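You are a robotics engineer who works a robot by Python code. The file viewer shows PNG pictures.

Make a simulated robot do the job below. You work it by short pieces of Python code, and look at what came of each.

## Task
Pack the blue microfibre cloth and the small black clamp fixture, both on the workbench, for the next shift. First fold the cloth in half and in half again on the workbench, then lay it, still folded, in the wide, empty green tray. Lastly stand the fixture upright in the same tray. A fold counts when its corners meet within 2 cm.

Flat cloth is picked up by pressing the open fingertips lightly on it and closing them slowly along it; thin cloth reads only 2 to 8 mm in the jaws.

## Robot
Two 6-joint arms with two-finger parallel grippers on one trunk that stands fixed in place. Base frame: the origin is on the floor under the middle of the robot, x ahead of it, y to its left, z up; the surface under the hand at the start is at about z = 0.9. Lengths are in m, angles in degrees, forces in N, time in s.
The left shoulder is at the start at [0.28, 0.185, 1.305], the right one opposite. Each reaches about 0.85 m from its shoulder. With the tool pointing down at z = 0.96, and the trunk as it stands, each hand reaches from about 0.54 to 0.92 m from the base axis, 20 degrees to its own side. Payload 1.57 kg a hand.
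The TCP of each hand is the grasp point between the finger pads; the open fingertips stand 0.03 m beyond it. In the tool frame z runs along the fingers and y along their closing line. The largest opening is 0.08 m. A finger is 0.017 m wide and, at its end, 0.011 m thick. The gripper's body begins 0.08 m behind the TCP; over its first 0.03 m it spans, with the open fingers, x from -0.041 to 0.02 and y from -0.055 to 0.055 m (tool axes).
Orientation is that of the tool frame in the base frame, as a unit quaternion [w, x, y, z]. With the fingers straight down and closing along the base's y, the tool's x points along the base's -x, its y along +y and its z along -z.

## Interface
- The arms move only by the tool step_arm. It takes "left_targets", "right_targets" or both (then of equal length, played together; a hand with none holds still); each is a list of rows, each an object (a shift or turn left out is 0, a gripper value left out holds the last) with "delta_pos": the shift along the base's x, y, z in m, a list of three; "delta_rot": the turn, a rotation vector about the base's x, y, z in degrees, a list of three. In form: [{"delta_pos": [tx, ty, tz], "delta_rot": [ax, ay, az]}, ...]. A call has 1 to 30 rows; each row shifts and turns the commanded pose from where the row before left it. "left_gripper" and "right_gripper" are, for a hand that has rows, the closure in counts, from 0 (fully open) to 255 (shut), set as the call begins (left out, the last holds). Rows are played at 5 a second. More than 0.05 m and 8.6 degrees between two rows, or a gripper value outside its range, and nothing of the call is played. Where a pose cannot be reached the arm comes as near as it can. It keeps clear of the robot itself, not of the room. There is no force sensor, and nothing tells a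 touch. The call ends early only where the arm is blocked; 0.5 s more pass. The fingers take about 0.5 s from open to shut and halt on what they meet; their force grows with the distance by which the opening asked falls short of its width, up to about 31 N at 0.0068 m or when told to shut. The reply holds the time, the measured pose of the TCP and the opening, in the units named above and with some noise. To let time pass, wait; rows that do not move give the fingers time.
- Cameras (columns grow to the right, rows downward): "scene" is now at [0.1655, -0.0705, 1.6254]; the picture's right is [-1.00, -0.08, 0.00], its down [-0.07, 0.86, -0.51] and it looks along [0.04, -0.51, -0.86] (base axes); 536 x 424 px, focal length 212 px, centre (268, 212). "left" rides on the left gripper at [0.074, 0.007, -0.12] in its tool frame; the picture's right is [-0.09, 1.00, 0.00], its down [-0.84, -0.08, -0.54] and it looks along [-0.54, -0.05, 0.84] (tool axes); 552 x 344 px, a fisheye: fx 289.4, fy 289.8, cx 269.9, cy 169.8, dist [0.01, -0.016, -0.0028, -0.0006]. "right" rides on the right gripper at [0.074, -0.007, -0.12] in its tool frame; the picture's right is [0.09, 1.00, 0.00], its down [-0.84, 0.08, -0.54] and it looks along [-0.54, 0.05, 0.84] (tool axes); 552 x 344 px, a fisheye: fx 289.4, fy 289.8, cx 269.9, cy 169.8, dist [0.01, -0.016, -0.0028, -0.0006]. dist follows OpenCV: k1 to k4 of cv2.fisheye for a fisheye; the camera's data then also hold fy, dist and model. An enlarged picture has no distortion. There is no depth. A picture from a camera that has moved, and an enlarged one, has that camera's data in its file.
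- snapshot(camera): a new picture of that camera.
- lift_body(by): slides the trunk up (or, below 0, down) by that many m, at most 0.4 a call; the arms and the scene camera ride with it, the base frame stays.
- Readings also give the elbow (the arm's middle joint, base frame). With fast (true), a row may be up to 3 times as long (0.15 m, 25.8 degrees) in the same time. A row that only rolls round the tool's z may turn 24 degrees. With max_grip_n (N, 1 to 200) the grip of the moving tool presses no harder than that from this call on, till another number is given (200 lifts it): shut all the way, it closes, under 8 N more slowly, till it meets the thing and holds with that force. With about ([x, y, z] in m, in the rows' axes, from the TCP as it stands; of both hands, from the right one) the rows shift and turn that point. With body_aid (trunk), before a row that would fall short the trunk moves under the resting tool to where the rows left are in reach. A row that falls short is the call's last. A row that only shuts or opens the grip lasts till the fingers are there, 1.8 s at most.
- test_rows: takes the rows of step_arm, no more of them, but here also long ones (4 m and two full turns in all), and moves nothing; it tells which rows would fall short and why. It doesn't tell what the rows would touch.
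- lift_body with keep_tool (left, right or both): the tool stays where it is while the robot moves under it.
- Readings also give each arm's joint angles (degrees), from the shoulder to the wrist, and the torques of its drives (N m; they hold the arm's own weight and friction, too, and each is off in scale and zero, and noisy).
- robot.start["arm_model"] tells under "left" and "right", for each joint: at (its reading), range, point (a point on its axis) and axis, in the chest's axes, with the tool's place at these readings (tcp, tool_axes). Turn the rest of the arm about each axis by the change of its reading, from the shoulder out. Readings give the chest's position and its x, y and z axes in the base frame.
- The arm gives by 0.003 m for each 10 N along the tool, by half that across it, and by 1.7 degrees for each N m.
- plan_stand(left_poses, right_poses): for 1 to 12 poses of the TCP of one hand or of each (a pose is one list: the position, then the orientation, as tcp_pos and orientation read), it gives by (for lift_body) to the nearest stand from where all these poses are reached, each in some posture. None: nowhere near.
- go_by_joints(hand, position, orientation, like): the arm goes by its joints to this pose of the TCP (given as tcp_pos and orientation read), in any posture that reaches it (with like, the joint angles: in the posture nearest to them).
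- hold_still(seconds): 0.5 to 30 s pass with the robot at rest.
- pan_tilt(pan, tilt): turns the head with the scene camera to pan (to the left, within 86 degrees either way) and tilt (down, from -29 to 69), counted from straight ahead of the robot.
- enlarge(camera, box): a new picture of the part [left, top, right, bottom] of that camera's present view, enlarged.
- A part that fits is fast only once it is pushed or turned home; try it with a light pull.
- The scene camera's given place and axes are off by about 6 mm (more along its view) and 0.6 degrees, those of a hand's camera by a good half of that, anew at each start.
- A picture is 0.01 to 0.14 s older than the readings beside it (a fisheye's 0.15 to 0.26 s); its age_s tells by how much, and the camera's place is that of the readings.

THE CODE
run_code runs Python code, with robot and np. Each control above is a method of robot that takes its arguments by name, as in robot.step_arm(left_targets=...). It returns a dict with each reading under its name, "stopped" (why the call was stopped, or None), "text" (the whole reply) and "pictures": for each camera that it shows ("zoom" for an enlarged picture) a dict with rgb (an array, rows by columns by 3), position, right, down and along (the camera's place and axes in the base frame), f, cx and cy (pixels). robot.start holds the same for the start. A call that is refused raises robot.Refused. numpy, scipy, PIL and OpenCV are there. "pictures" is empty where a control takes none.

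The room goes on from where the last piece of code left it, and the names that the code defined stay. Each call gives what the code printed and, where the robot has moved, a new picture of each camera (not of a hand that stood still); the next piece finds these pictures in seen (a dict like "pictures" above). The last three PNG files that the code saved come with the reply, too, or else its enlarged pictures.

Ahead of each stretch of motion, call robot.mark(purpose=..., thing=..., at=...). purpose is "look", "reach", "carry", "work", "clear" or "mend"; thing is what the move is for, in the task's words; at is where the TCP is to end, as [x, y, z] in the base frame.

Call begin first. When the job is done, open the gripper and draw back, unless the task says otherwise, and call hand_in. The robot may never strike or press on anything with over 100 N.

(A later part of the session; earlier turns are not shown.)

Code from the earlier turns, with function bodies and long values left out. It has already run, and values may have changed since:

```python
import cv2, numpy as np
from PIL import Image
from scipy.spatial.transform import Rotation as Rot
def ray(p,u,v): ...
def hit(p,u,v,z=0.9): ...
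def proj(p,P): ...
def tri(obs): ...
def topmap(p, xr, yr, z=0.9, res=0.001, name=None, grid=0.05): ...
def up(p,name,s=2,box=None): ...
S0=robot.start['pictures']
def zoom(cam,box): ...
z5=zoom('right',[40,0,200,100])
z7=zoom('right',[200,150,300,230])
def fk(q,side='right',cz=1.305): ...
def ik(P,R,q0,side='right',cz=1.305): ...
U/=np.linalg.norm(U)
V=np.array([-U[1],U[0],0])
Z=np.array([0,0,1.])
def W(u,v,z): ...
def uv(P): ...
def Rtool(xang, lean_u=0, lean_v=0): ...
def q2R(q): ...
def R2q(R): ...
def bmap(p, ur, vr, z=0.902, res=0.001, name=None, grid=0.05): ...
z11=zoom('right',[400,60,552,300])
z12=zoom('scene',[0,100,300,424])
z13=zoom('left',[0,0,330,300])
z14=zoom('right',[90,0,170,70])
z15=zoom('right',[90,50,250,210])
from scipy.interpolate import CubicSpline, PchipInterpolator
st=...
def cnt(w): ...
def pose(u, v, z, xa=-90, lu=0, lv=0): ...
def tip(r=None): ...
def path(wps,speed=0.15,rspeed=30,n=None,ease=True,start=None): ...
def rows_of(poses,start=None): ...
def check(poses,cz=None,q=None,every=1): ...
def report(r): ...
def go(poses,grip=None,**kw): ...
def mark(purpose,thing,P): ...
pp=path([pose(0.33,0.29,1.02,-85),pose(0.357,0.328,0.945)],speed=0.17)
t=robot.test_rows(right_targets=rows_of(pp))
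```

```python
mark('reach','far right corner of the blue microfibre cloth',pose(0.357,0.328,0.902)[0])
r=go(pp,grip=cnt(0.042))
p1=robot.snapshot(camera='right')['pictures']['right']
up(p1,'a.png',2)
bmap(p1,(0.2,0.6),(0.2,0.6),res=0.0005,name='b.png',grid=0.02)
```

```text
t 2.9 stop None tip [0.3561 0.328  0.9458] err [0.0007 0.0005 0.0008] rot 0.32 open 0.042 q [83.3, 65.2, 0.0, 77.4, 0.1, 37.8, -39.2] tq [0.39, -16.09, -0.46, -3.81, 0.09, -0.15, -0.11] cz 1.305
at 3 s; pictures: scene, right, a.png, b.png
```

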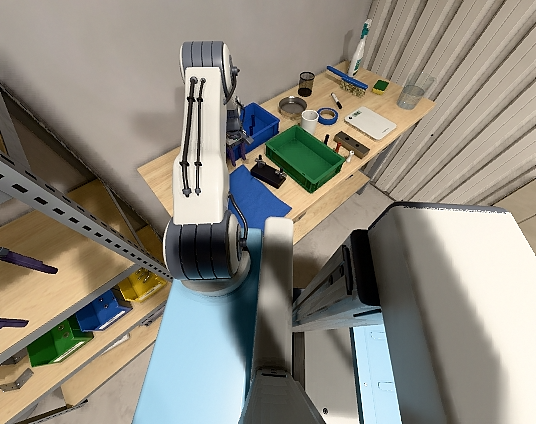

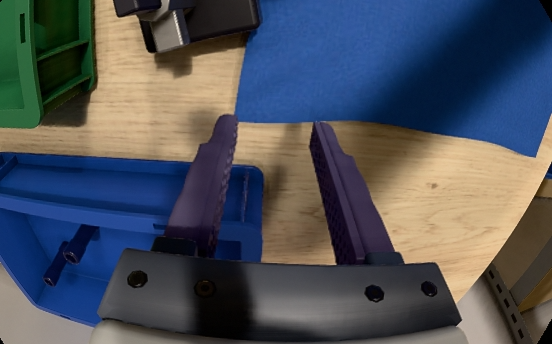

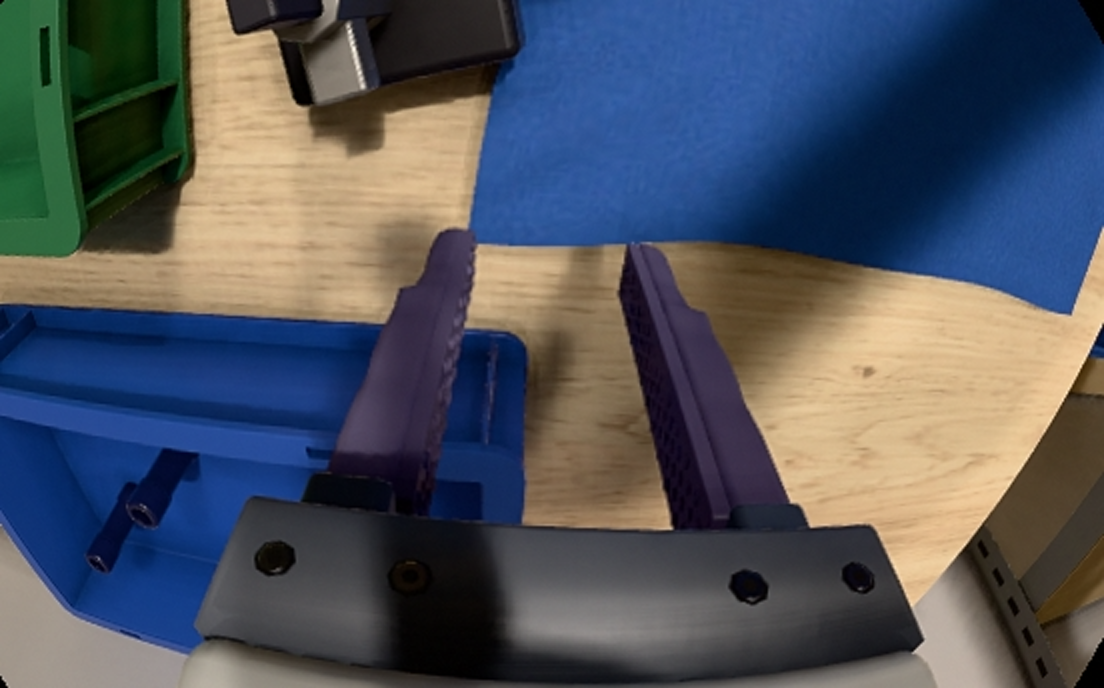

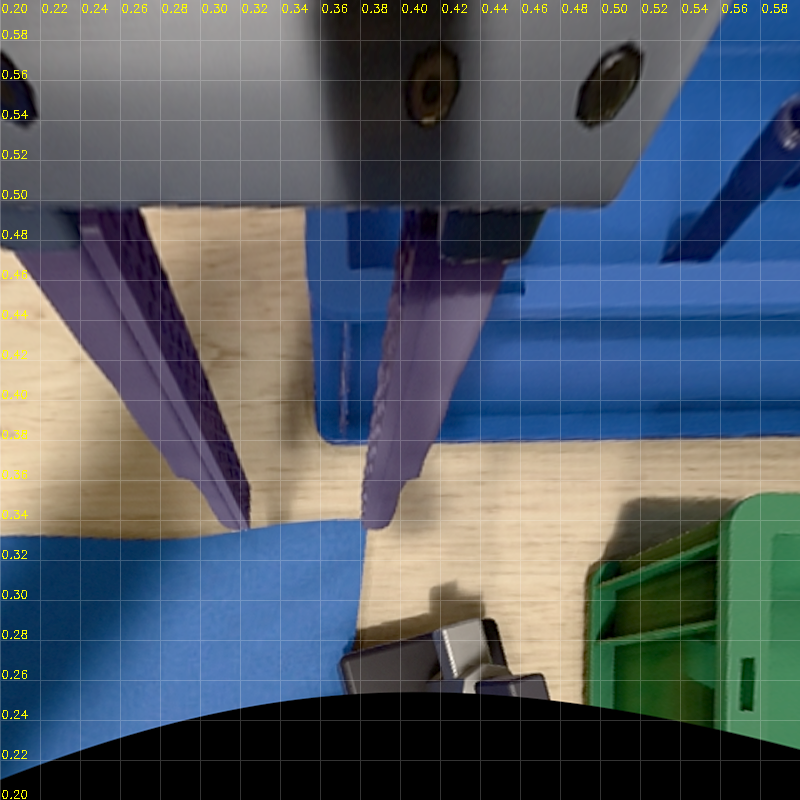

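```python
print('B',[ (uv(x[0]),x[1]) for x in [tri([(z7,247,328),(p1,1073/2-0.25,313/2-0.25)])]])
z16=zoom('right',[470,110,552,190]); z17=zoom('right',[200,70,350,170]); z18=zoom('right',[110,0,290,70])
R=q2R(st['last']['right_orientation']); P=np.array(st['last']['right_tcp_pos'])
for s in (-1,1):
    for x in (0.0085,0,-0.0085):
        print(s,x,proj(z17,P+R@np.array([x,s*0.021,0.03])))
```

```text
B [(array([0.0608, 0.3359, 0.9049]), [0.0006047346498591334, 0.0006047346498593474])]
-1 0.0085 [[141.8551 276.1926]]
-1 0 [[140.3539 323.9165]]
-1 -0.0085 [[138.9333 369.079 ]]
1 0.0085 [[398.1295 297.9888]]
1 0 [[389.6689 344.5199]]
1 -0.0085 [[381.6568 388.5841]]
at 3 s; pictures: 032_zoom.png, 033_zoom.png, 034_zoom.png
```

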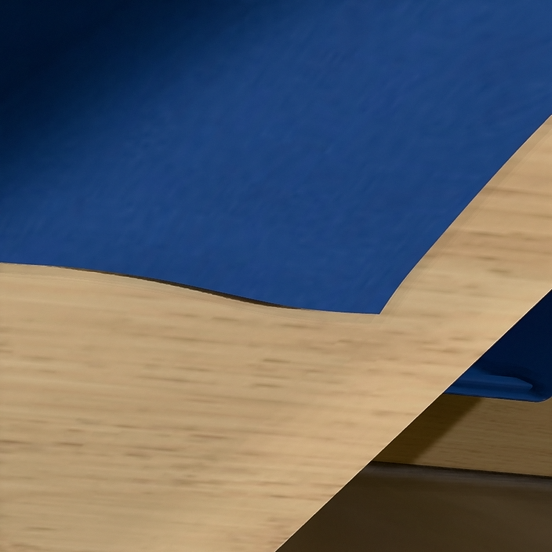

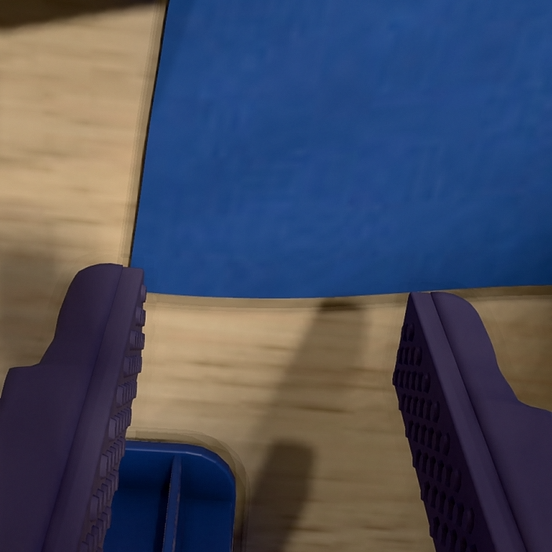

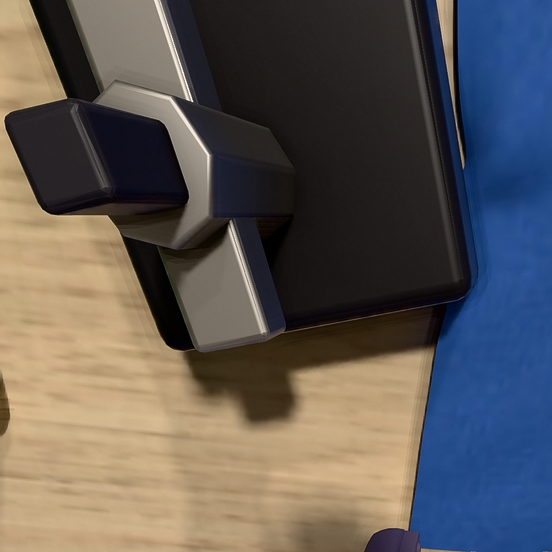

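```python
print('B',[ (uv(x[0]),x[1]) for x in [tri([(z7,247,328),(z16,380,314)])]])
print('fix top corner',[ (uv(x[0]),x[1]) for x in [tri([(z14,360/1.5,452/1.5),(z18,462,290)])]])
print('post top',[ (uv(x[0]),x[1]) for x in [tri([(z5,165,177),(z18,56,156)])]])
def gmap(p,ur,vr,z,res=0.0005):
    return cv2.cvtColor(bmap(p,ur,vr,z=z,res=res,grid=0),cv2.COLOR_RGB2GRAY).astype(np.float32)
z19=zoom('right',[370,140,500,240])
a=bmap(z15,(0.1,0.36),(0.3,0.5),z=0.9,res=0.0004,grid=0.02); b=bmap(z19,(0.1,0.36),(0.3,0.5),z=0.9,res=0.0004,grid=0.02)
Image.fromarray(np.vstack([a,b])).save('a.png')
```

```text
B [(array([0.0598, 0.3375, 0.9037]), [0.00015398539539515394, 0.0001539853953953038])]
fix top corner [(array([0.3712, 0.2685, 0.9303]), [0.0008831677354615501, 0.0008831677354615983])]
post top [(array([0.4173, 0.2542, 0.9965]), [0.00030091010103837313, 0.00030091010103844605])]
at 3 s; pictures: a.png
```

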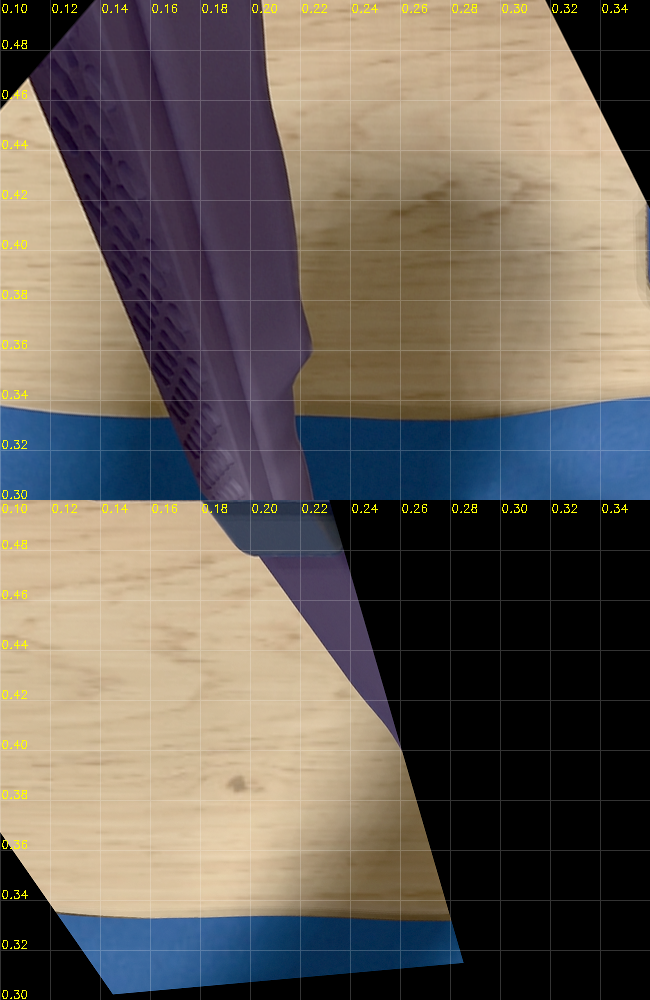

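```python
r=go(path([pose(0.355,0.328,0.905)],speed=0.06))
base=r['right_joint torques'][1]
for z in (0.9025,0.9005,0.899):
    r=go([pose(0.355,0.328,z)])
    if abs(r['right_joint torques'][1]-base)>2.0: break
z20=zoom('right',[200,70,350,170])
```

```text
t 4.5 stop None tip [0.3555 0.3284 0.9041] err [-0.     -0.0008 -0.0009] rot 0.32 open 0.042 q [83.2, 70.7, 0.0, 74.4, 0.1, 35.0, -39.2] tq [0.05, -16.33, -0.4, -3.65, 0.06, -0.16, -0.09] cz 1.305
t 5.0 stop None tip [0.3551 0.3279 0.9043] err [-0.0001 -0.0002  0.0018] rot 0.32 open 0.042 q [83.2, 71.0, 0.0, 74.2, 0.1, 35.0, -39.2] tq [0.19, -15.93, -0.41, -3.72, 0.11, -0.18, -0.1] cz 1.305
t 5.5 stop None tip [0.3547 0.329  0.903 ] err [ 0.001  -0.0006  0.0025] rot 0.32 open 0.042 q [83.2, 71.1, 0.0, 74.1, 0.1, 35.1, -39.2] tq [0.09, -14.64, -0.43, -3.36, 0.11, -0.3, -0.05] cz 1.3051
t 5.9 stop None tip [0.3545 0.329  0.9027] err [ 0.001  -0.0006  0.0037] rot 0.47 open 0.042 q [83.2, 71.2, 0.0, 74.0, 0.1, 35.1, -39.3] tq [0.06, -14.07, -0.41, -3.22, 0.12, -0.46, -0.07] cz 1.3051
at 6 s; pictures: scene, right, 040_zoom.png
```

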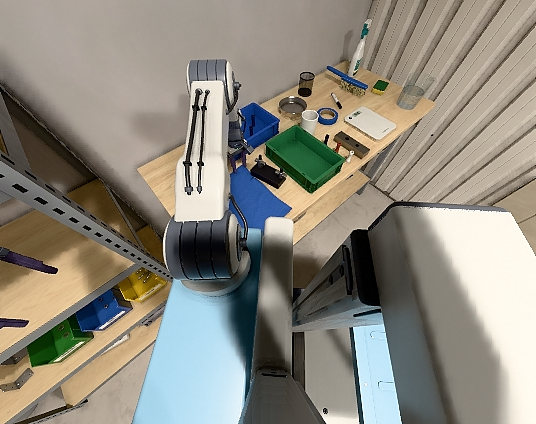

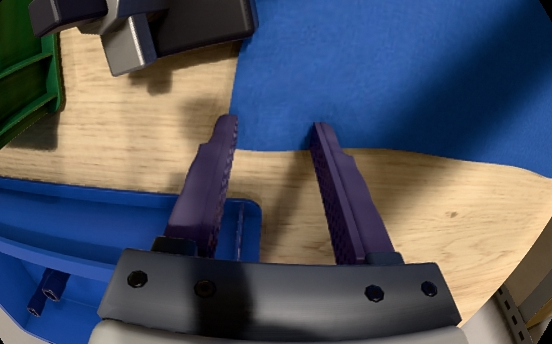

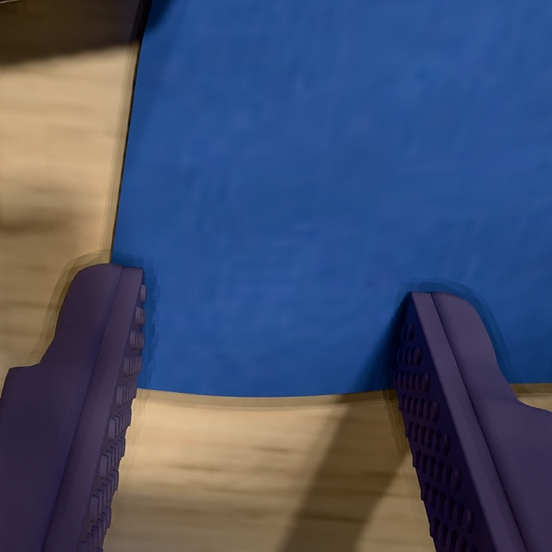

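```python
mark('work','blue microfibre cloth: pinch the corner for the first fold',pose(0.34,0.328,0.902)[0])
pp=[pose(0.355-0.005*k,0.328,0.8995) for k in (1,2,3,3,3)]
r=go(pp,grip=255,max_grip_n=25)
z21=zoom('right',[200,70,350,170])
```

```text
t 7.1 stop None tip [0.3429 0.3288 0.9037] err [-0.0013 -0.0026  0.0042] rot 0.18 open 0.0088 q [82.0, 70.0, 0.0, 77.3, -0.1, 32.7, -37.9] tq [-1.47, -12.4, -0.64, -1.94, 0.39, 0.14, 0.02] cz 1.3051
at 7 s; pictures: scene, right, 043_zoom.png
```

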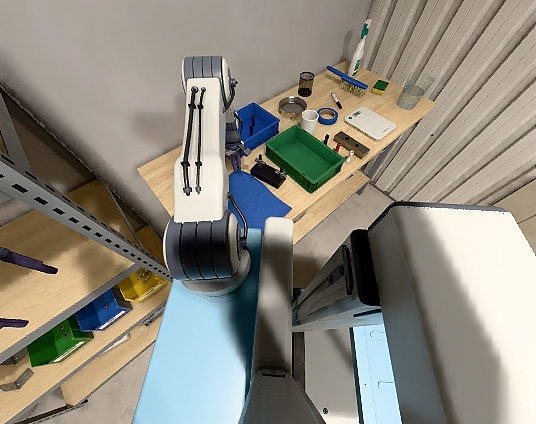

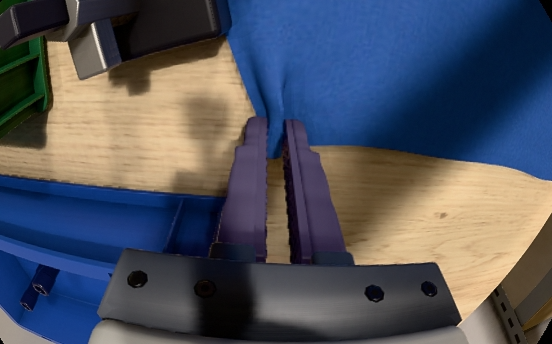

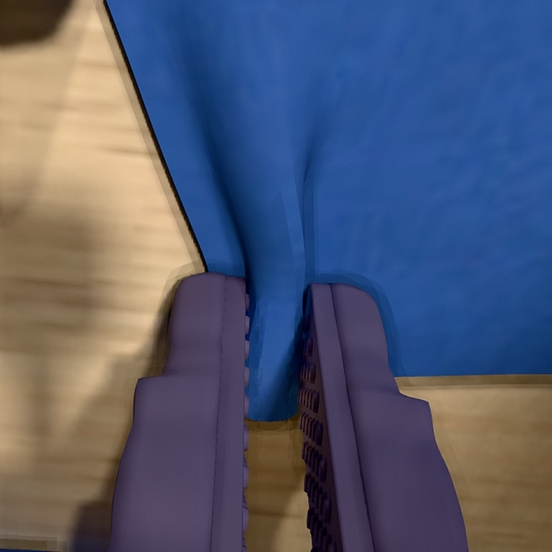

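```python
mark('work','blue microfibre cloth: first fold, far corner',pose(0.113,0.326,0.92)[0])
pp=path([pose(0.33,0.328,0.918),pose(0.30,0.328,0.945),pose(0.265,0.327,0.975,-90,0,4)],speed=0.08)
r=go(pp)
L=zoom('left',[0,0,130,100])
zs=zoom('scene',[200,130,310,230])
```

```text
t 9.5 stop None tip [0.2641 0.3262 0.9768] err [0.0001 0.0013 0.0018] rot 0.05 open 0.0072 q [73.5, 56.2, 0.0, 91.5, -3.3, 35.8, -26.7] tq [-0.27, -15.7, -0.43, -3.12, -0.02, 0.06, -0.02] cz 1.305
at 9 s; pictures: scene, right, 046_zoom.png, 047_zoom.png
```

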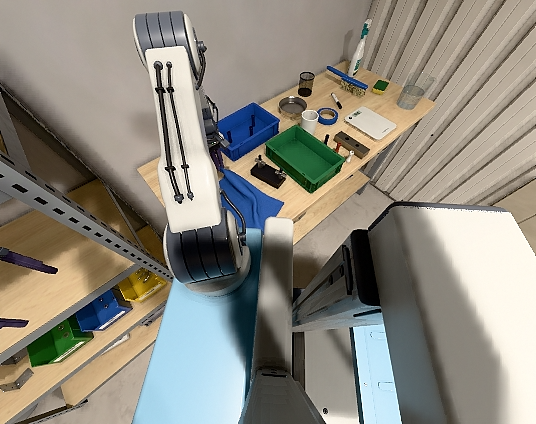

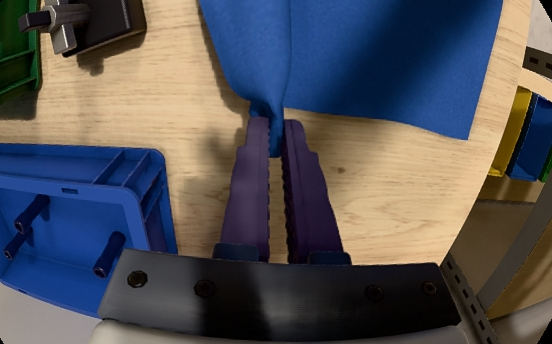

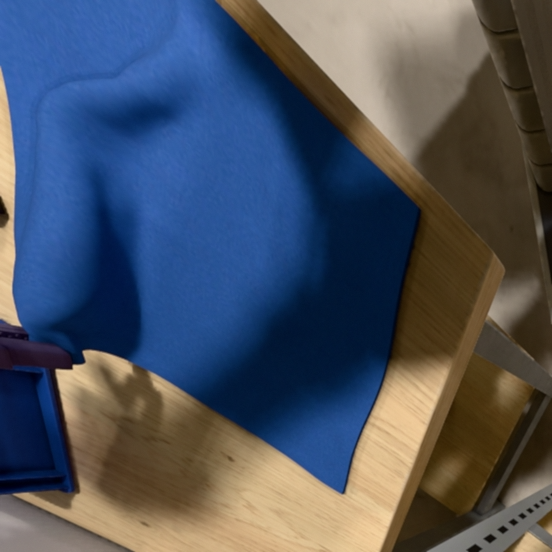

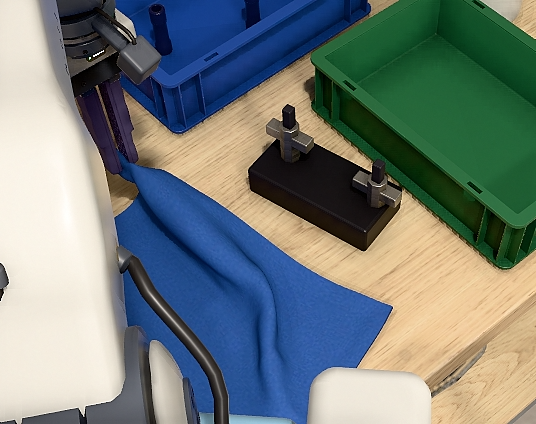

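```python
zb=zoom('right',[430,100,510,180])
print(uv(hit(seen['right'],469,139,0.903)))
bmap(zb,(0.0,0.16),(0.26,0.42),z=0.903,res=0.0003,name='a.png',grid=0.02)
pp=path([pose(0.215,0.329,0.995,-90,-6,8),pose(0.155,0.331,0.97,-90,-14,12),pose(0.112,0.330,0.918,-90,-22,14)],speed=0.08)
check(pp,every=2)
print(robot.test_rows(right_targets=rows_of(pp))['text'])
```

```text
[0.0592 0.3364 0.903 ]
0 tip [0.257 0.327 0.981] q [ 72.  55.   0.  92.  -5.  36. -24.] err 0.0 0.0 elb [0.17 0.18 1.46]
2 tip [0.238 0.328 0.991] q [ 68.  54.   0.  94.  -9.  37. -17.] err 0.0 0.0 elb [0.15 0.19 1.47]
4 tip [0.211 0.329 0.995] q [ 63.  53.   0.  96. -15.  38.  -7.] err 0.0 0.0 elb [0.12 0.19 1.48]
6 tip [0.177 0.331 0.983] q [ 57.  55.   0.  96. -21.  39.   5.] err 0.0 0.0 elb [0.09 0.21 1.47]
8 tip [0.148 0.331 0.965] q [ 51.  58.   0.  95. -26.  41.  15.] err 0.0 0.0 elb [0.06 0.22 1.45]
10 tip [0.129 0.331 0.944] q [ 46.  62.   0.  93. -29.  42.  22.] err 0.0 0.0 elb [0.04 0.23 1.43]
12 tip [0.116 0.33  0.926] q [ 44.  65.   0.  91. -31.  43.  27.] err 0.0 0.0 elb [0.03 0.24 1.41]
13 tip [0.112 0.33  0.918] q [ 43.  67.   0.  90. -32.  43.  29.] err 0.0 0.0 elb [0.02 0.24 1.4 ]
every row is in reach
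at 9 s; pictures: scene, a.png
```

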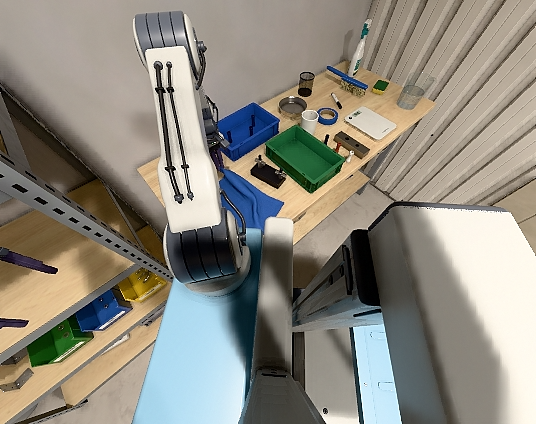

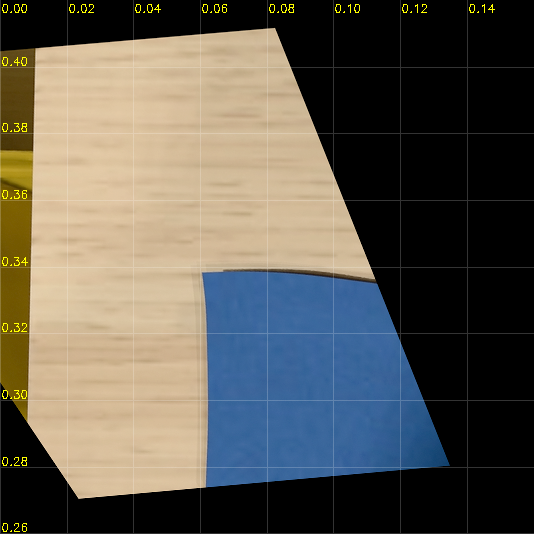

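```python
r=go(pp)
L=zoom('left',[0,0,130,100])
zs=zoom('scene',[180,130,310,240])
zr=zoom('right',[130,0,420,220])
```

```text
t 12.9 stop None tip [0.111  0.3297 0.9187] err [0.0005 0.0009 0.0007] rot 0.25 open 0.007 q [42.5, 66.8, 0.0, 90.1, -32.2, 43.3, 29.1] tq [-0.26, -15.07, -0.59, -2.48, 0.0, 0.38, -0.08] cz 1.305
at 13 s; pictures: scene, right, 053_zoom.png, 054_zoom.png, 055_zoom.png
```

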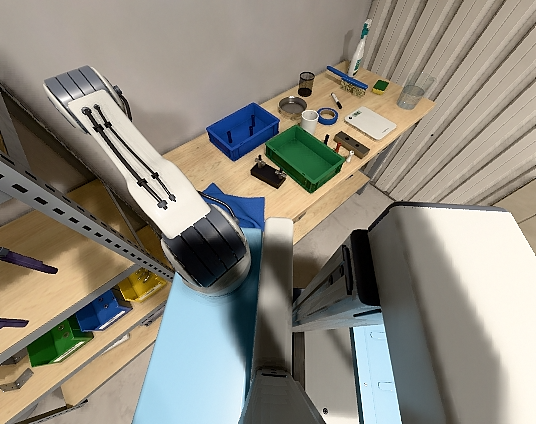

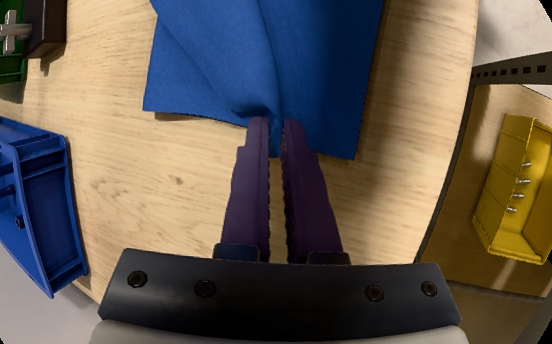

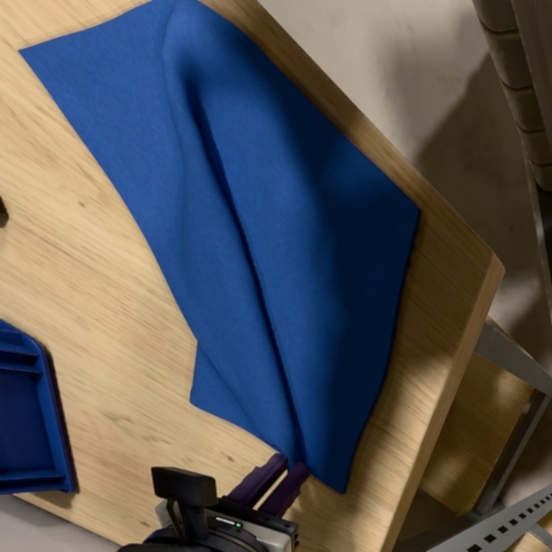

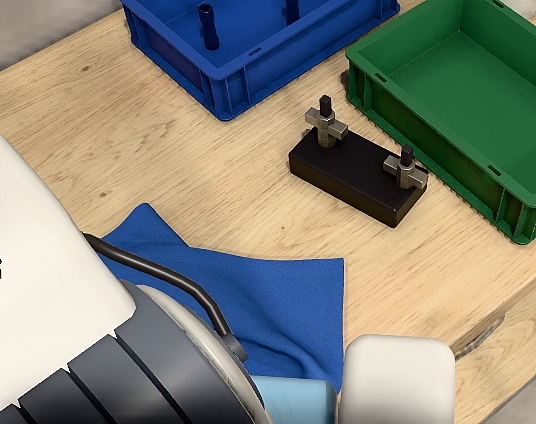

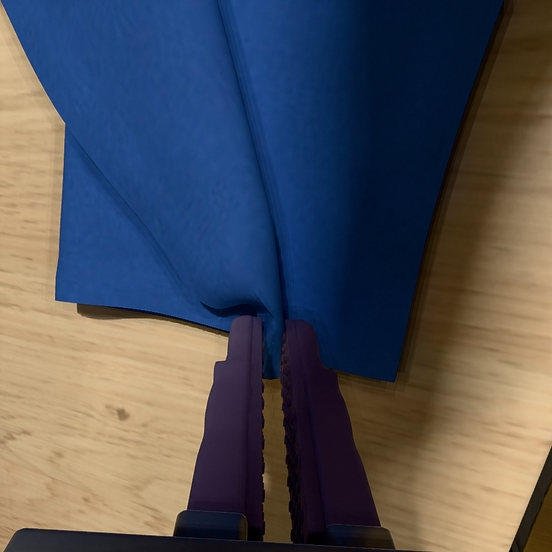

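```python
bmap(L,(0.0,0.45),(-0.03,0.42),z=0.905,res=0.0006,name='a.png')
bmap(zr,(0.0,0.3),(0.12,0.42),z=0.91,res=0.0004,name='b.png',grid=0.02)
zr2=zoom('right',[220,70,330,180])
Lz=zoom('left',[0,0,60,70])
up(zr2,'c.png',1.3)
```

```text
at 13 s; pictures: a.png, b.png, c.png
```

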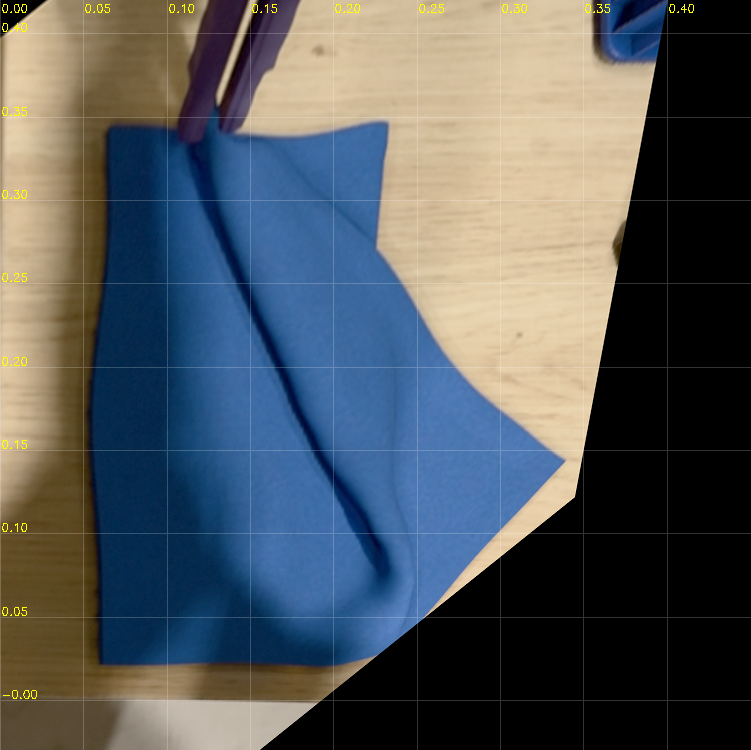

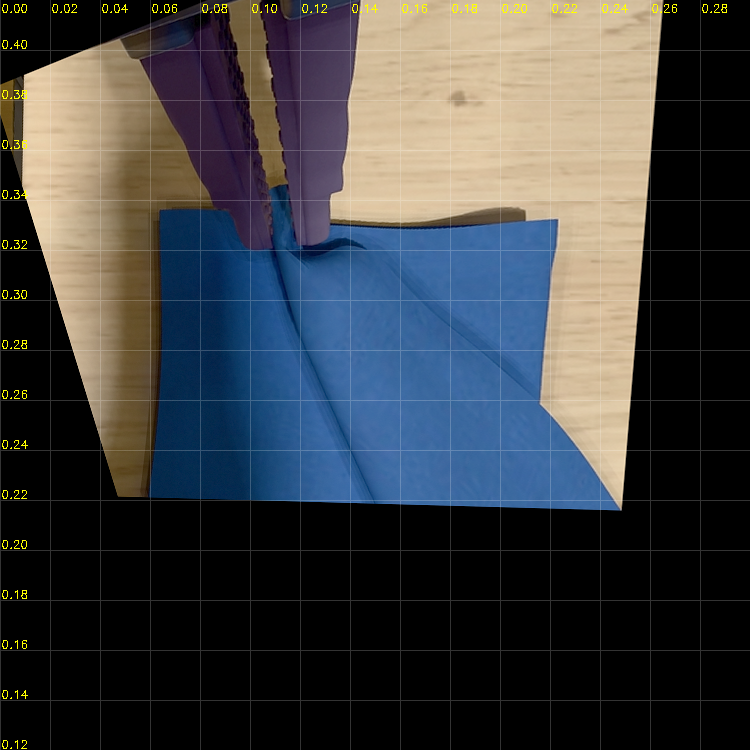

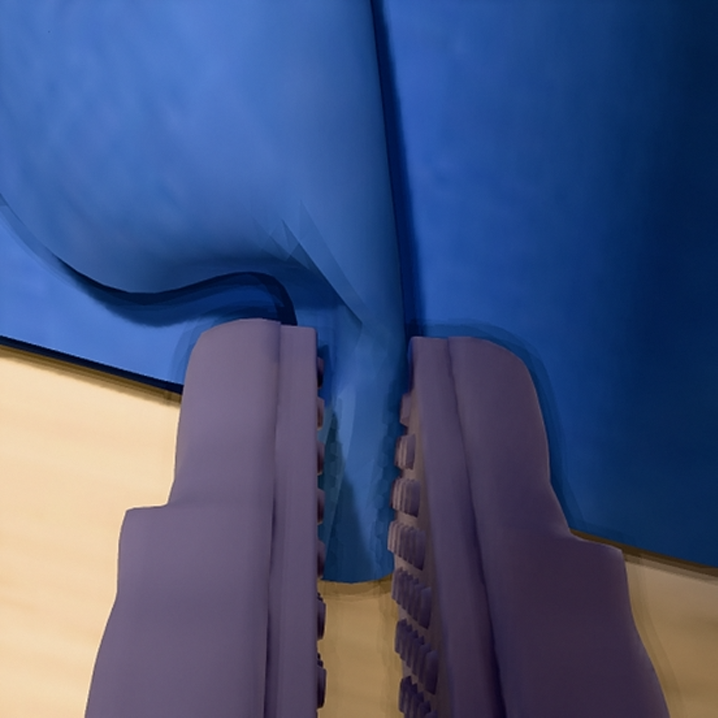

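```python
def poseL(u,v,z,xa,side=0,fwd=0):
    # side: wrist leans away from the camera side (about the closing line); fwd: wrist leans toward xa-90 deg
    a=np.radians(xa); x=np.array([np.cos(a),np.sin(a)]); y=np.array([np.sin(a),-np.cos(a)])
    R=Rtool(xa); 
    yv=y[0]*U+y[1]*V; xv=x[0]*U+x[1]*V
    R=Rot.from_rotvec(np.radians(fwd)*np.cross(Z,yv)).as_matrix()@Rot.from_rotvec(np.radians(side)*np.cross(Z,-xv)).as_matrix()@R
    return W(u,v,z)-0.03*R[:,2],R
toD=path([pose(0.108,0.33,0.945,-90,-20,14),pose(0.19,0.25,1.01,-80,-8,10),poseL(0.312,0.127,0.95,-65,6)],speed=0.16)
qD=check(toD,every=2)
print(robot.test_rows(right_targets=rows_of(toD))['text'])
for fw,sd in [(0,30),(5,32),(10,32)]:
    print(fw,sd)
    sA=poseL(0.297,0.12,0.90,-65,6)
    toA=path([poseL(0.27,0.105,0.96,-65,14),poseL(0.20,0.07,0.995,-65,24,fw*0.3),poseL(0.14,0.045,0.965,-65,sd,fw*0.7),poseL(0.105,0.034,0.92,-65,sd,fw)],speed=0.08,start=sA)
    check(toA,q=qD,every=3)
    full=toD+[sA]+toA[2::3]+[toA[-1]]
    print(robot.test_rows(right_targets=rows_of(full))['text'])
```

```text
0 tip [0.109 0.33  0.936] q [ 43.  64.   0.  92. -30.  44.  27.] err 0.0 0.0 elb [0.02 0.24 1.42]
2 tip [0.117 0.322 0.968] q [ 46.  57.   0.  97. -26.  42.  19.] err 0.0 0.0 elb [0.04 0.22 1.45]
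4 tip [0.159 0.28  1.002] q [ 56.  47.   0. 110. -24.  34.   3.] err 0.0 0.0 elb [0.08 0.19 1.5 ]
6 tip [0.209 0.231 1.009] q [ 68.  42.   0. 119. -22.  26. -15.] err 0.0 0.0 elb [0.13 0.15 1.52]
8 tip [0.253 0.187 0.997] q [ 79.  43.   0. 122. -23.  20. -31.] err 0.0 0.0 elb [0.17 0.13 1.52]
10 tip [0.287 0.153 0.975] q [ 88.  46.   0. 123. -25.  15. -41.] err 0.0 0.0 elb [0.21 0.12 1.51]
12 tip [0.312 0.127 0.95 ] q [ 95.  50.   0. 122. -31.  11. -45.] err 0.0 0.0 elb [0.24 0.1  1.49]
every row is in reach
0 30
0 tip [0.295 0.119 0.909] q [ 93.  57.   0. 122. -69.   7.  -6.] err 0.0 0.0 elb [0.25 0.12 1.45]
3 tip [0.285 0.113 0.937] q [ 90.  52.   0. 126. -61.  11. -10.] err 0.0 0.0 elb [0.23 0.12 1.48]
6 tip [0.266 0.103 0.964] q [ 86.  48.   0. 130. -59.  16.  -8.] err 0.0 0.0 elb [0.21 0.13 1.5 ]
9 tip [0.226 0.082 0.989] q [ 78.  43.   0. 137. -60.  21.   1.] err 0.0 0.0 elb [0.17 0.14 1.52]
12 tip [0.18  0.061 0.991] q [ 68.  45.   0. 142. -61.  23.  13.] err 0.0 0.0 elb [0.13 0.16 1.51]
15 tip [0.142 0.046 0.967] q [ 58.  52.   0. 143. -64.  21.  28.] err 0.0 0.0 elb [0.1  0.2  1.48]
18 tip [0.119 0.038 0.943] q [ 53.  58.   0. 142. -73.  17.  42.] err 0.0 0.0 elb [0.08 0.22 1.45]
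21 tip [0.105 0.034 0.92 ] q [ 50.  63.   0. 141. -81.  15.  54.] err 0.0 0.0 elb [0.06 0.24 1.42]
every row is in reach
5 32
0 tip [0.295 0.119 0.909] q [ 93.  57.   0. 122. -68.   7.  -6.] err 0.0 0.0 elb [0.25 0.12 1.45]
3 tip [0.285 0.113 0.937] q [ 90.  52.   0. 125. -60.  11. -12.] err 0.0 0.0 elb [0.23 0.12 1.48]
6 tip [0.266 0.103 0.964] q [ 86.  48.   0. 130. -60.  16.  -7.] err 0.0 0.0 elb [0.21 0.13 1.5 ]
9 tip [0.226 0.082 0.989] q [ 78.  43.   0. 138. -63.  20.   5.] err 0.0 0.0 elb [0.17 0.14 1.52]
12 tip [0.18  0.061 0.991] q [ 66.  45.   0. 143. -66.  23.  21.] err 0.0 0.0 elb [0.13 0.17 1.51]
15 tip [0.142 0.046 0.967] q [ 55.  53.   0. 143. -67.  22.  35.] err 0.0 0.0 elb [0.08 0.21 1.47]
18 tip [0.119 0.038 0.943] q [ 49.  59.   0. 142. -73.  19.  48.] err 0.0 0.0 elb [0.05 0.23 1.44]
21 tip [0.105 0.034 0.92 ] q [ 45.  65.   0. 140. -81.  17.  61.] err 0.0 0.0 elb [0.03 0.24 1.41]
every row is in reach
10 32
0 tip [0.295 0.119 0.909] q [ 93.  57.   0. 122. -67.   7.  -7.] err 0.0 0.0 elb [0.25 0.12 1.45]
3 tip [0.285 0.113 0.937] q [ 90.  52.   0. 125. -58.  11. -13.] err 0.0 0.0 elb [0.23 0.12 1.48]
6 tip [0.266 0.103 0.964] q [ 86.  48.   0. 130. -60.  16.  -7.] err 0.0 0.0 elb [0.21 0.13 1.5 ]
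9 tip [0.226 0.082 0.989] q [ 77.  43.   0. 138. -67.  20.  10.] err 0.0 0.0 elb [0.17 0.14 1.52]
12 tip [0.18  0.061 0.991] q [ 65.  45.   0. 144. -71.  23.  28.] err 0.0 0.0 elb [0.12 0.17 1.51]
15 tip [0.142 0.046 0.967] q [ 52.  54.   0. 144. -73.  23.  46.] err 0.0 0.0 elb [0.07 0.21 1.47]
18 tip [0.119 0.038 0.943] q [ 45.  60.   0. 143. -80.  21.  60.] err 0.0 0.0 elb [0.03 0.23 1.44]
21 tip [0.105 0.034 0.92 ] q [ 40.  66.   0. 141. -87.  19.  74.] err 0.0 0.0 elb [0.01 0.24 1.41]
every row is in reach
at 13 s; pictures: scene
```

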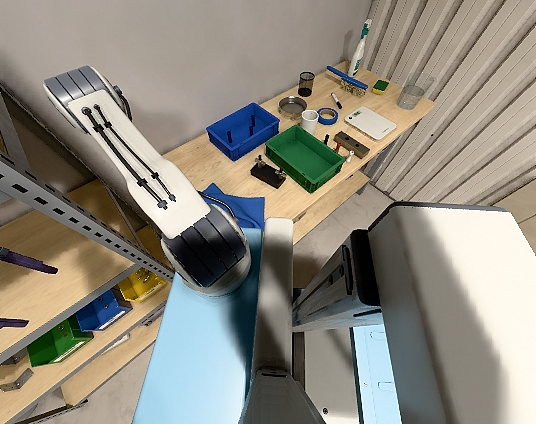

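```python
mark('clear','far corner of the blue microfibre cloth',pose(0.108,0.33,0.945,-90,-20,14)[0])
r=go([pose(0.1115,0.33,0.919,-90,-22,14),pose(0.111,0.33,0.921,-90,-22,14)],grip=cnt(0.042))
mark('reach','near corner of the blue microfibre cloth',poseL(0.312,0.127,0.903,-65,8)[0])
toD=path([pose(0.106,0.331,0.95,-90,-20,14),pose(0.19,0.25,1.01,-80,-8,10),poseL(0.312,0.130,0.95,-65,8)],speed=0.16)
r=go(toD)
L=zoom('left',[0,0,130,100])
p2=robot.snapshot(camera='right')['pictures']['right']
zr=zoom('right',[170,20,380,200])
bmap(L,(0.0,0.45),(-0.03,0.42),z=0.905,res=0.0006,name='a.png')
bmap(p2,(0.0,0.45),(-0.03,0.42),z=0.905,res=0.0006,name='b.png')
bmap(zr,(0.24,0.40),(0.05,0.21),z=0.903,res=0.00025,name='c.png',grid=0.02)
```

```text
t 13.7 stop None tip [0.1103 0.3297 0.9229] err [0.0003 0.0007 0.0019] rot 0.25 open 0.0418 q [42.4, 66.3, 0.0, 90.4, -32.1, 43.4, 29.1] tq [0.0, -15.82, -0.64, -2.11, -0.01, 0.48, -0.11] cz 1.305
t 16.9 stop None tip [0.3118 0.1303 0.9504] err [ 0.0003 -0.0003  0.0004] rot 0.28 open 0.0418 q [92.8, 50.8, 0.0, 120.3, -34.3, 13.7, -40.1] tq [0.37, -12.03, -0.67, -1.58, -0.01, 0.0, -0.05] cz 1.305
at 17 s; pictures: scene, right, a.png, b.png, c.png
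```

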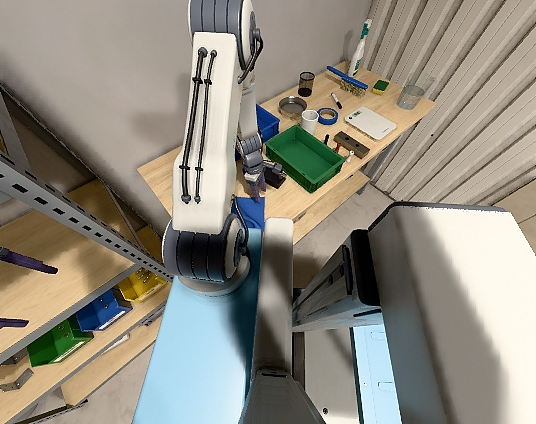

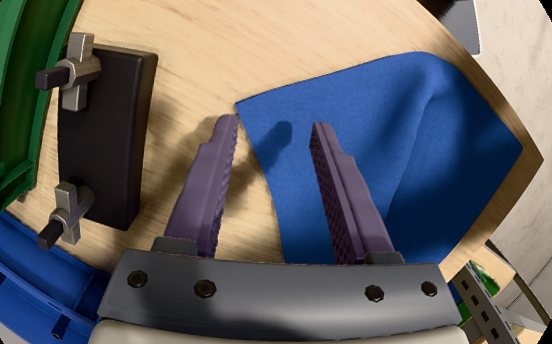

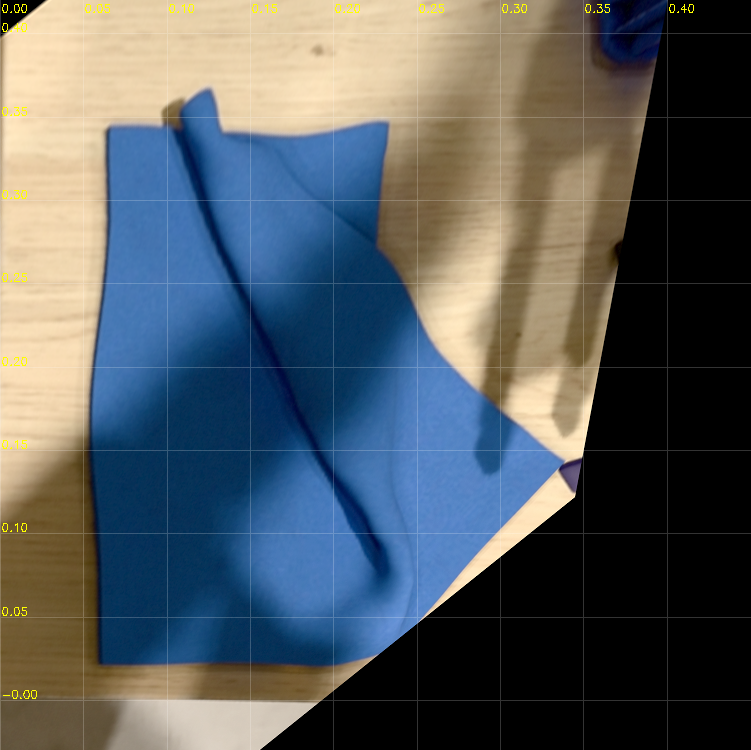

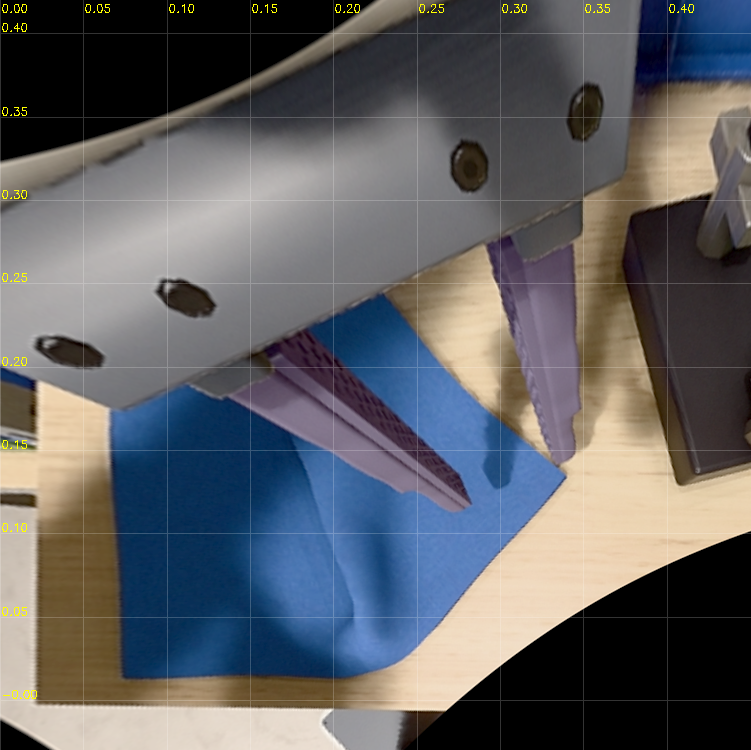

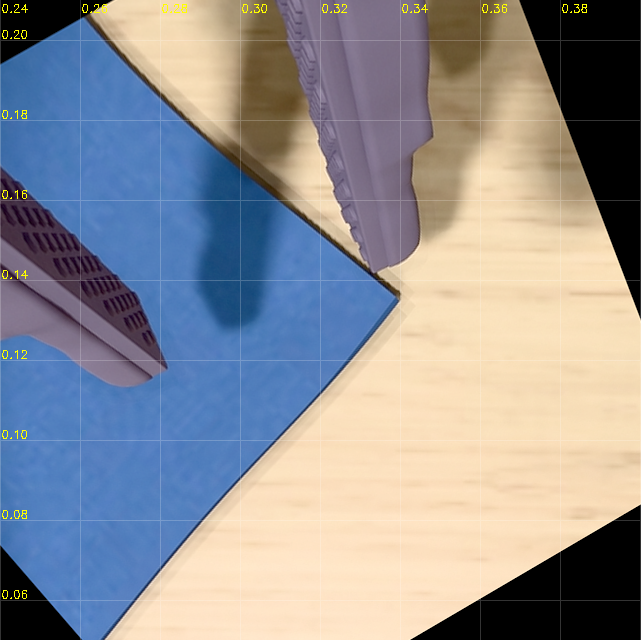

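```python
cu,cv=0.312,0.1245
pp=path([poseL(cu,cv,0.908,-65,8)],speed=0.07)+[poseL(cu,cv,0.903,-65,8),poseL(cu,cv,0.9,-65,8)]
r=go(pp)
za=zoom('right',[200,70,350,170])
```

```text
t 18.4 stop None tip [0.312  0.1237 0.9038] err [-0.0005  0.0004  0.0038] rot 0.34 open 0.0418 q [93.5, 58.9, 0.0, 117.6, -53.0, 9.8, -21.6] tq [-0.07, -10.36, -0.48, -0.23, 0.04, -0.19, -0.02] cz 1.3052
at 18 s; pictures: scene, right, 071_zoom.png
```

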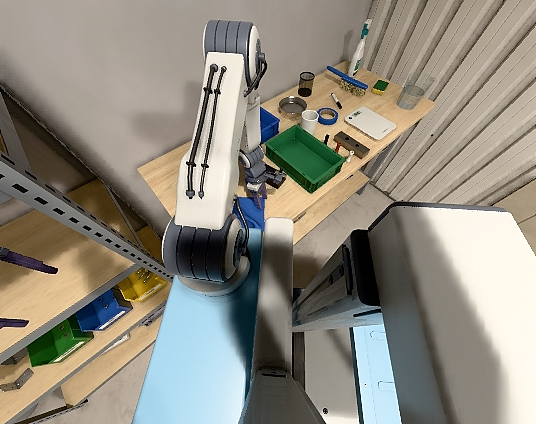

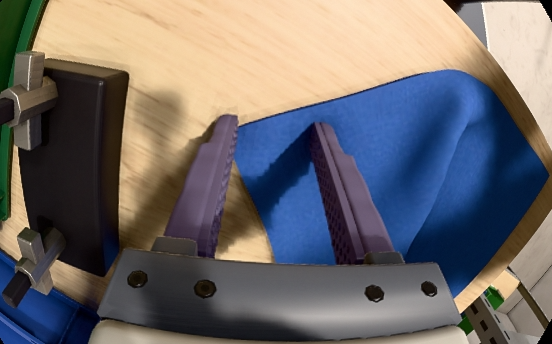

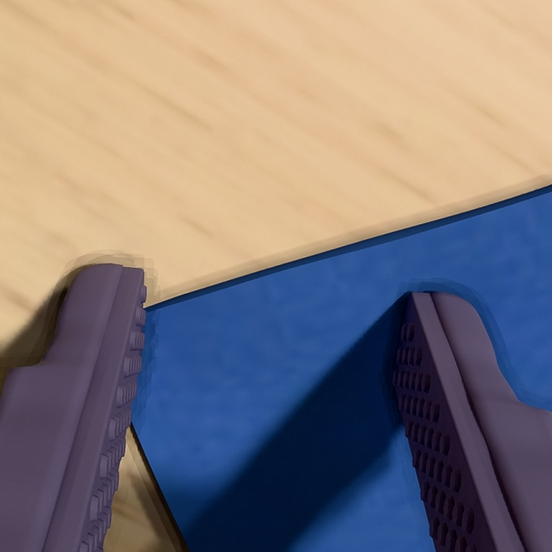

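```python
mark('work','blue microfibre cloth: first fold, near corner',poseL(0.109,0.04,0.918,-65,30,5)[0])
dx,dy=np.cos(np.radians(25)),np.sin(np.radians(25))
r=go([poseL(cu-0.005*k*dx,cv-0.005*k*dy,0.9003,-65,8) for k in (1,2,3,3,3)],grip=255,max_grip_n=25)
if 0.002<r['right_opening']<0.014:
    pp=path([poseL(0.285,0.122,0.925,-65,10),poseL(0.25,0.117,0.962,-65,16),poseL(0.20,0.095,0.985,-65,24,2),poseL(0.15,0.064,0.963,-65,30,4)],speed=0.08)
    r=go(pp)
L=zoom('left',[0,0,130,100])
bmap(L,(0.0,0.45),(-0.03,0.42),z=0.905,res=0.0006,name='a.png')
up(L,'b.png',1.2)
```

```text
t 20.0 stop None tip [0.2984 0.1193 0.9036] err [ 0.0009 -0.0008  0.0033] rot 0.26 open 0.0047 q [92.7, 58.4, 0.0, 120.7, -67.0, 8.4, -6.6] tq [0.15, -9.79, -0.18, 0.07, 0.15, 0.07, -0.09] cz 1.305
t 23.7 stop None tip [0.1516 0.0658 0.9638] err [ 0.0002 -0.0024  0.0008] rot 0.2 open 0.0043 q [56.4, 52.6, 0.0, 140.5, -66.5, 22.5, 32.5] tq [-0.15, -9.93, -0.72, 0.88, 0.27, 0.55, -0.11] cz 1.305
at 24 s; pictures: scene, right, a.png, b.png
```

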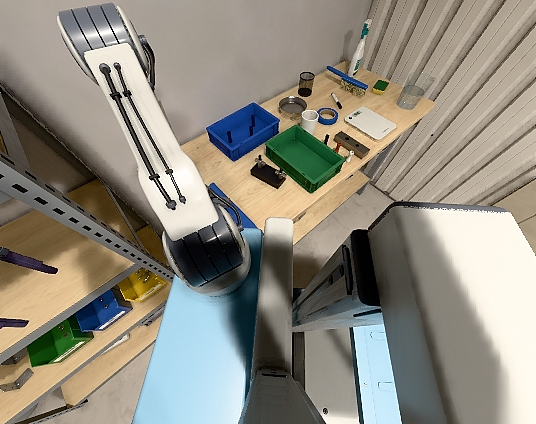

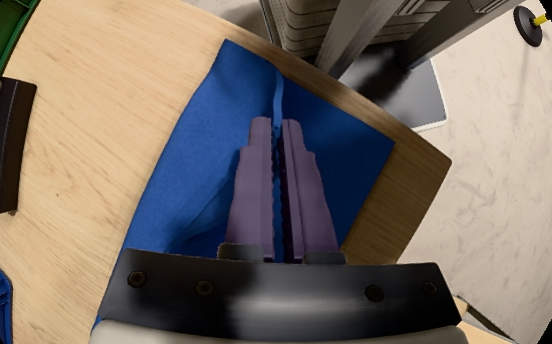

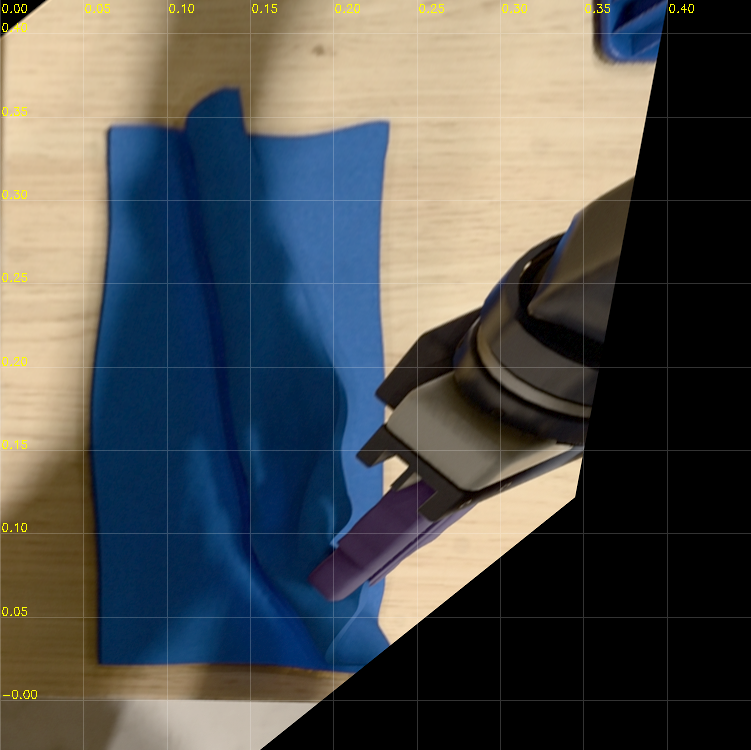

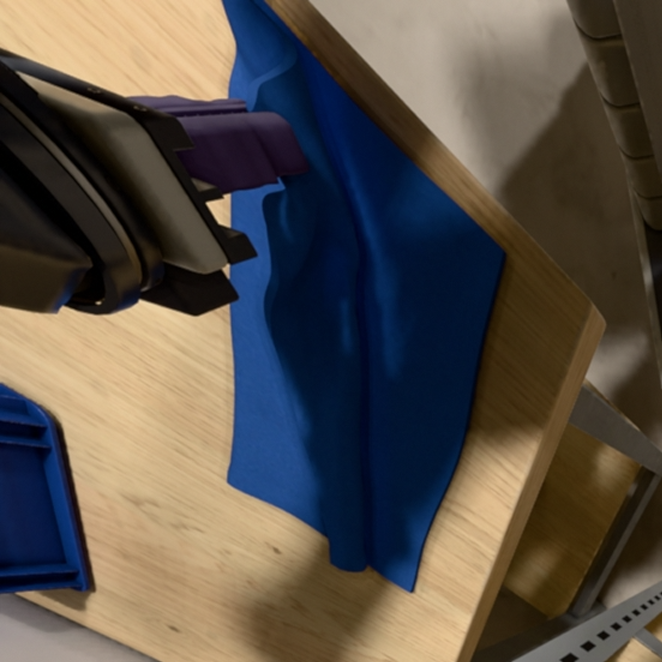

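```python
zA=zoom('right',[350,100,460,190])
print(uv(hit(seen['right'],395,143,0.903)))
pp=path([poseL(0.122,0.047,0.945,-65,32,6),poseL(0.107,0.039,0.921,-65,32,8)],speed=0.06)
check(pp,every=3)
r=go(pp)
L=zoom('left',[0,0,130,100])
p3=robot.snapshot(camera='right')['pictures']['right']
bmap(L,(0.0,0.45),(-0.03,0.42),z=0.905,res=0.0006,name='a.png')
up(L,'b.png',1.2)
bmap(p3,(-0.02,0.3),(-0.03,0.25),z=0.903,res=0.0004,name='c.png',grid=0.02)
```

```text
[0.0605 0.0139 0.903 ]
0 tip [0.144 0.06  0.961] q [ 55.  54.   0. 141. -67.  22.  35.] err 0.0 0.0 elb [0.08 0.21 1.47]
3 tip [0.121 0.046 0.943] q [ 47.  59.   0. 141. -73.  20.  50.] err 0.0 0.0 elb [0.05 0.23 1.44]
6 tip [0.107 0.039 0.921] q [ 42.  65.   0. 140. -82.  19.  65.] err 0.0 0.0 elb [0.02 0.24 1.41]
t 26.5 stop None tip [0.1078 0.0389 0.9215] err [-0.0008 -0.0004  0.0006] rot 0.36 open 0.0043 q [42.5, 64.3, 0.0, 140.8, -83.2, 18.6, 66.1] tq [0.18, -10.14, -0.42, 2.85, 0.18, 0.22, 0.0] cz 1.305
at 27 s; pictures: scene, right, a.png, b.png, c.png
```

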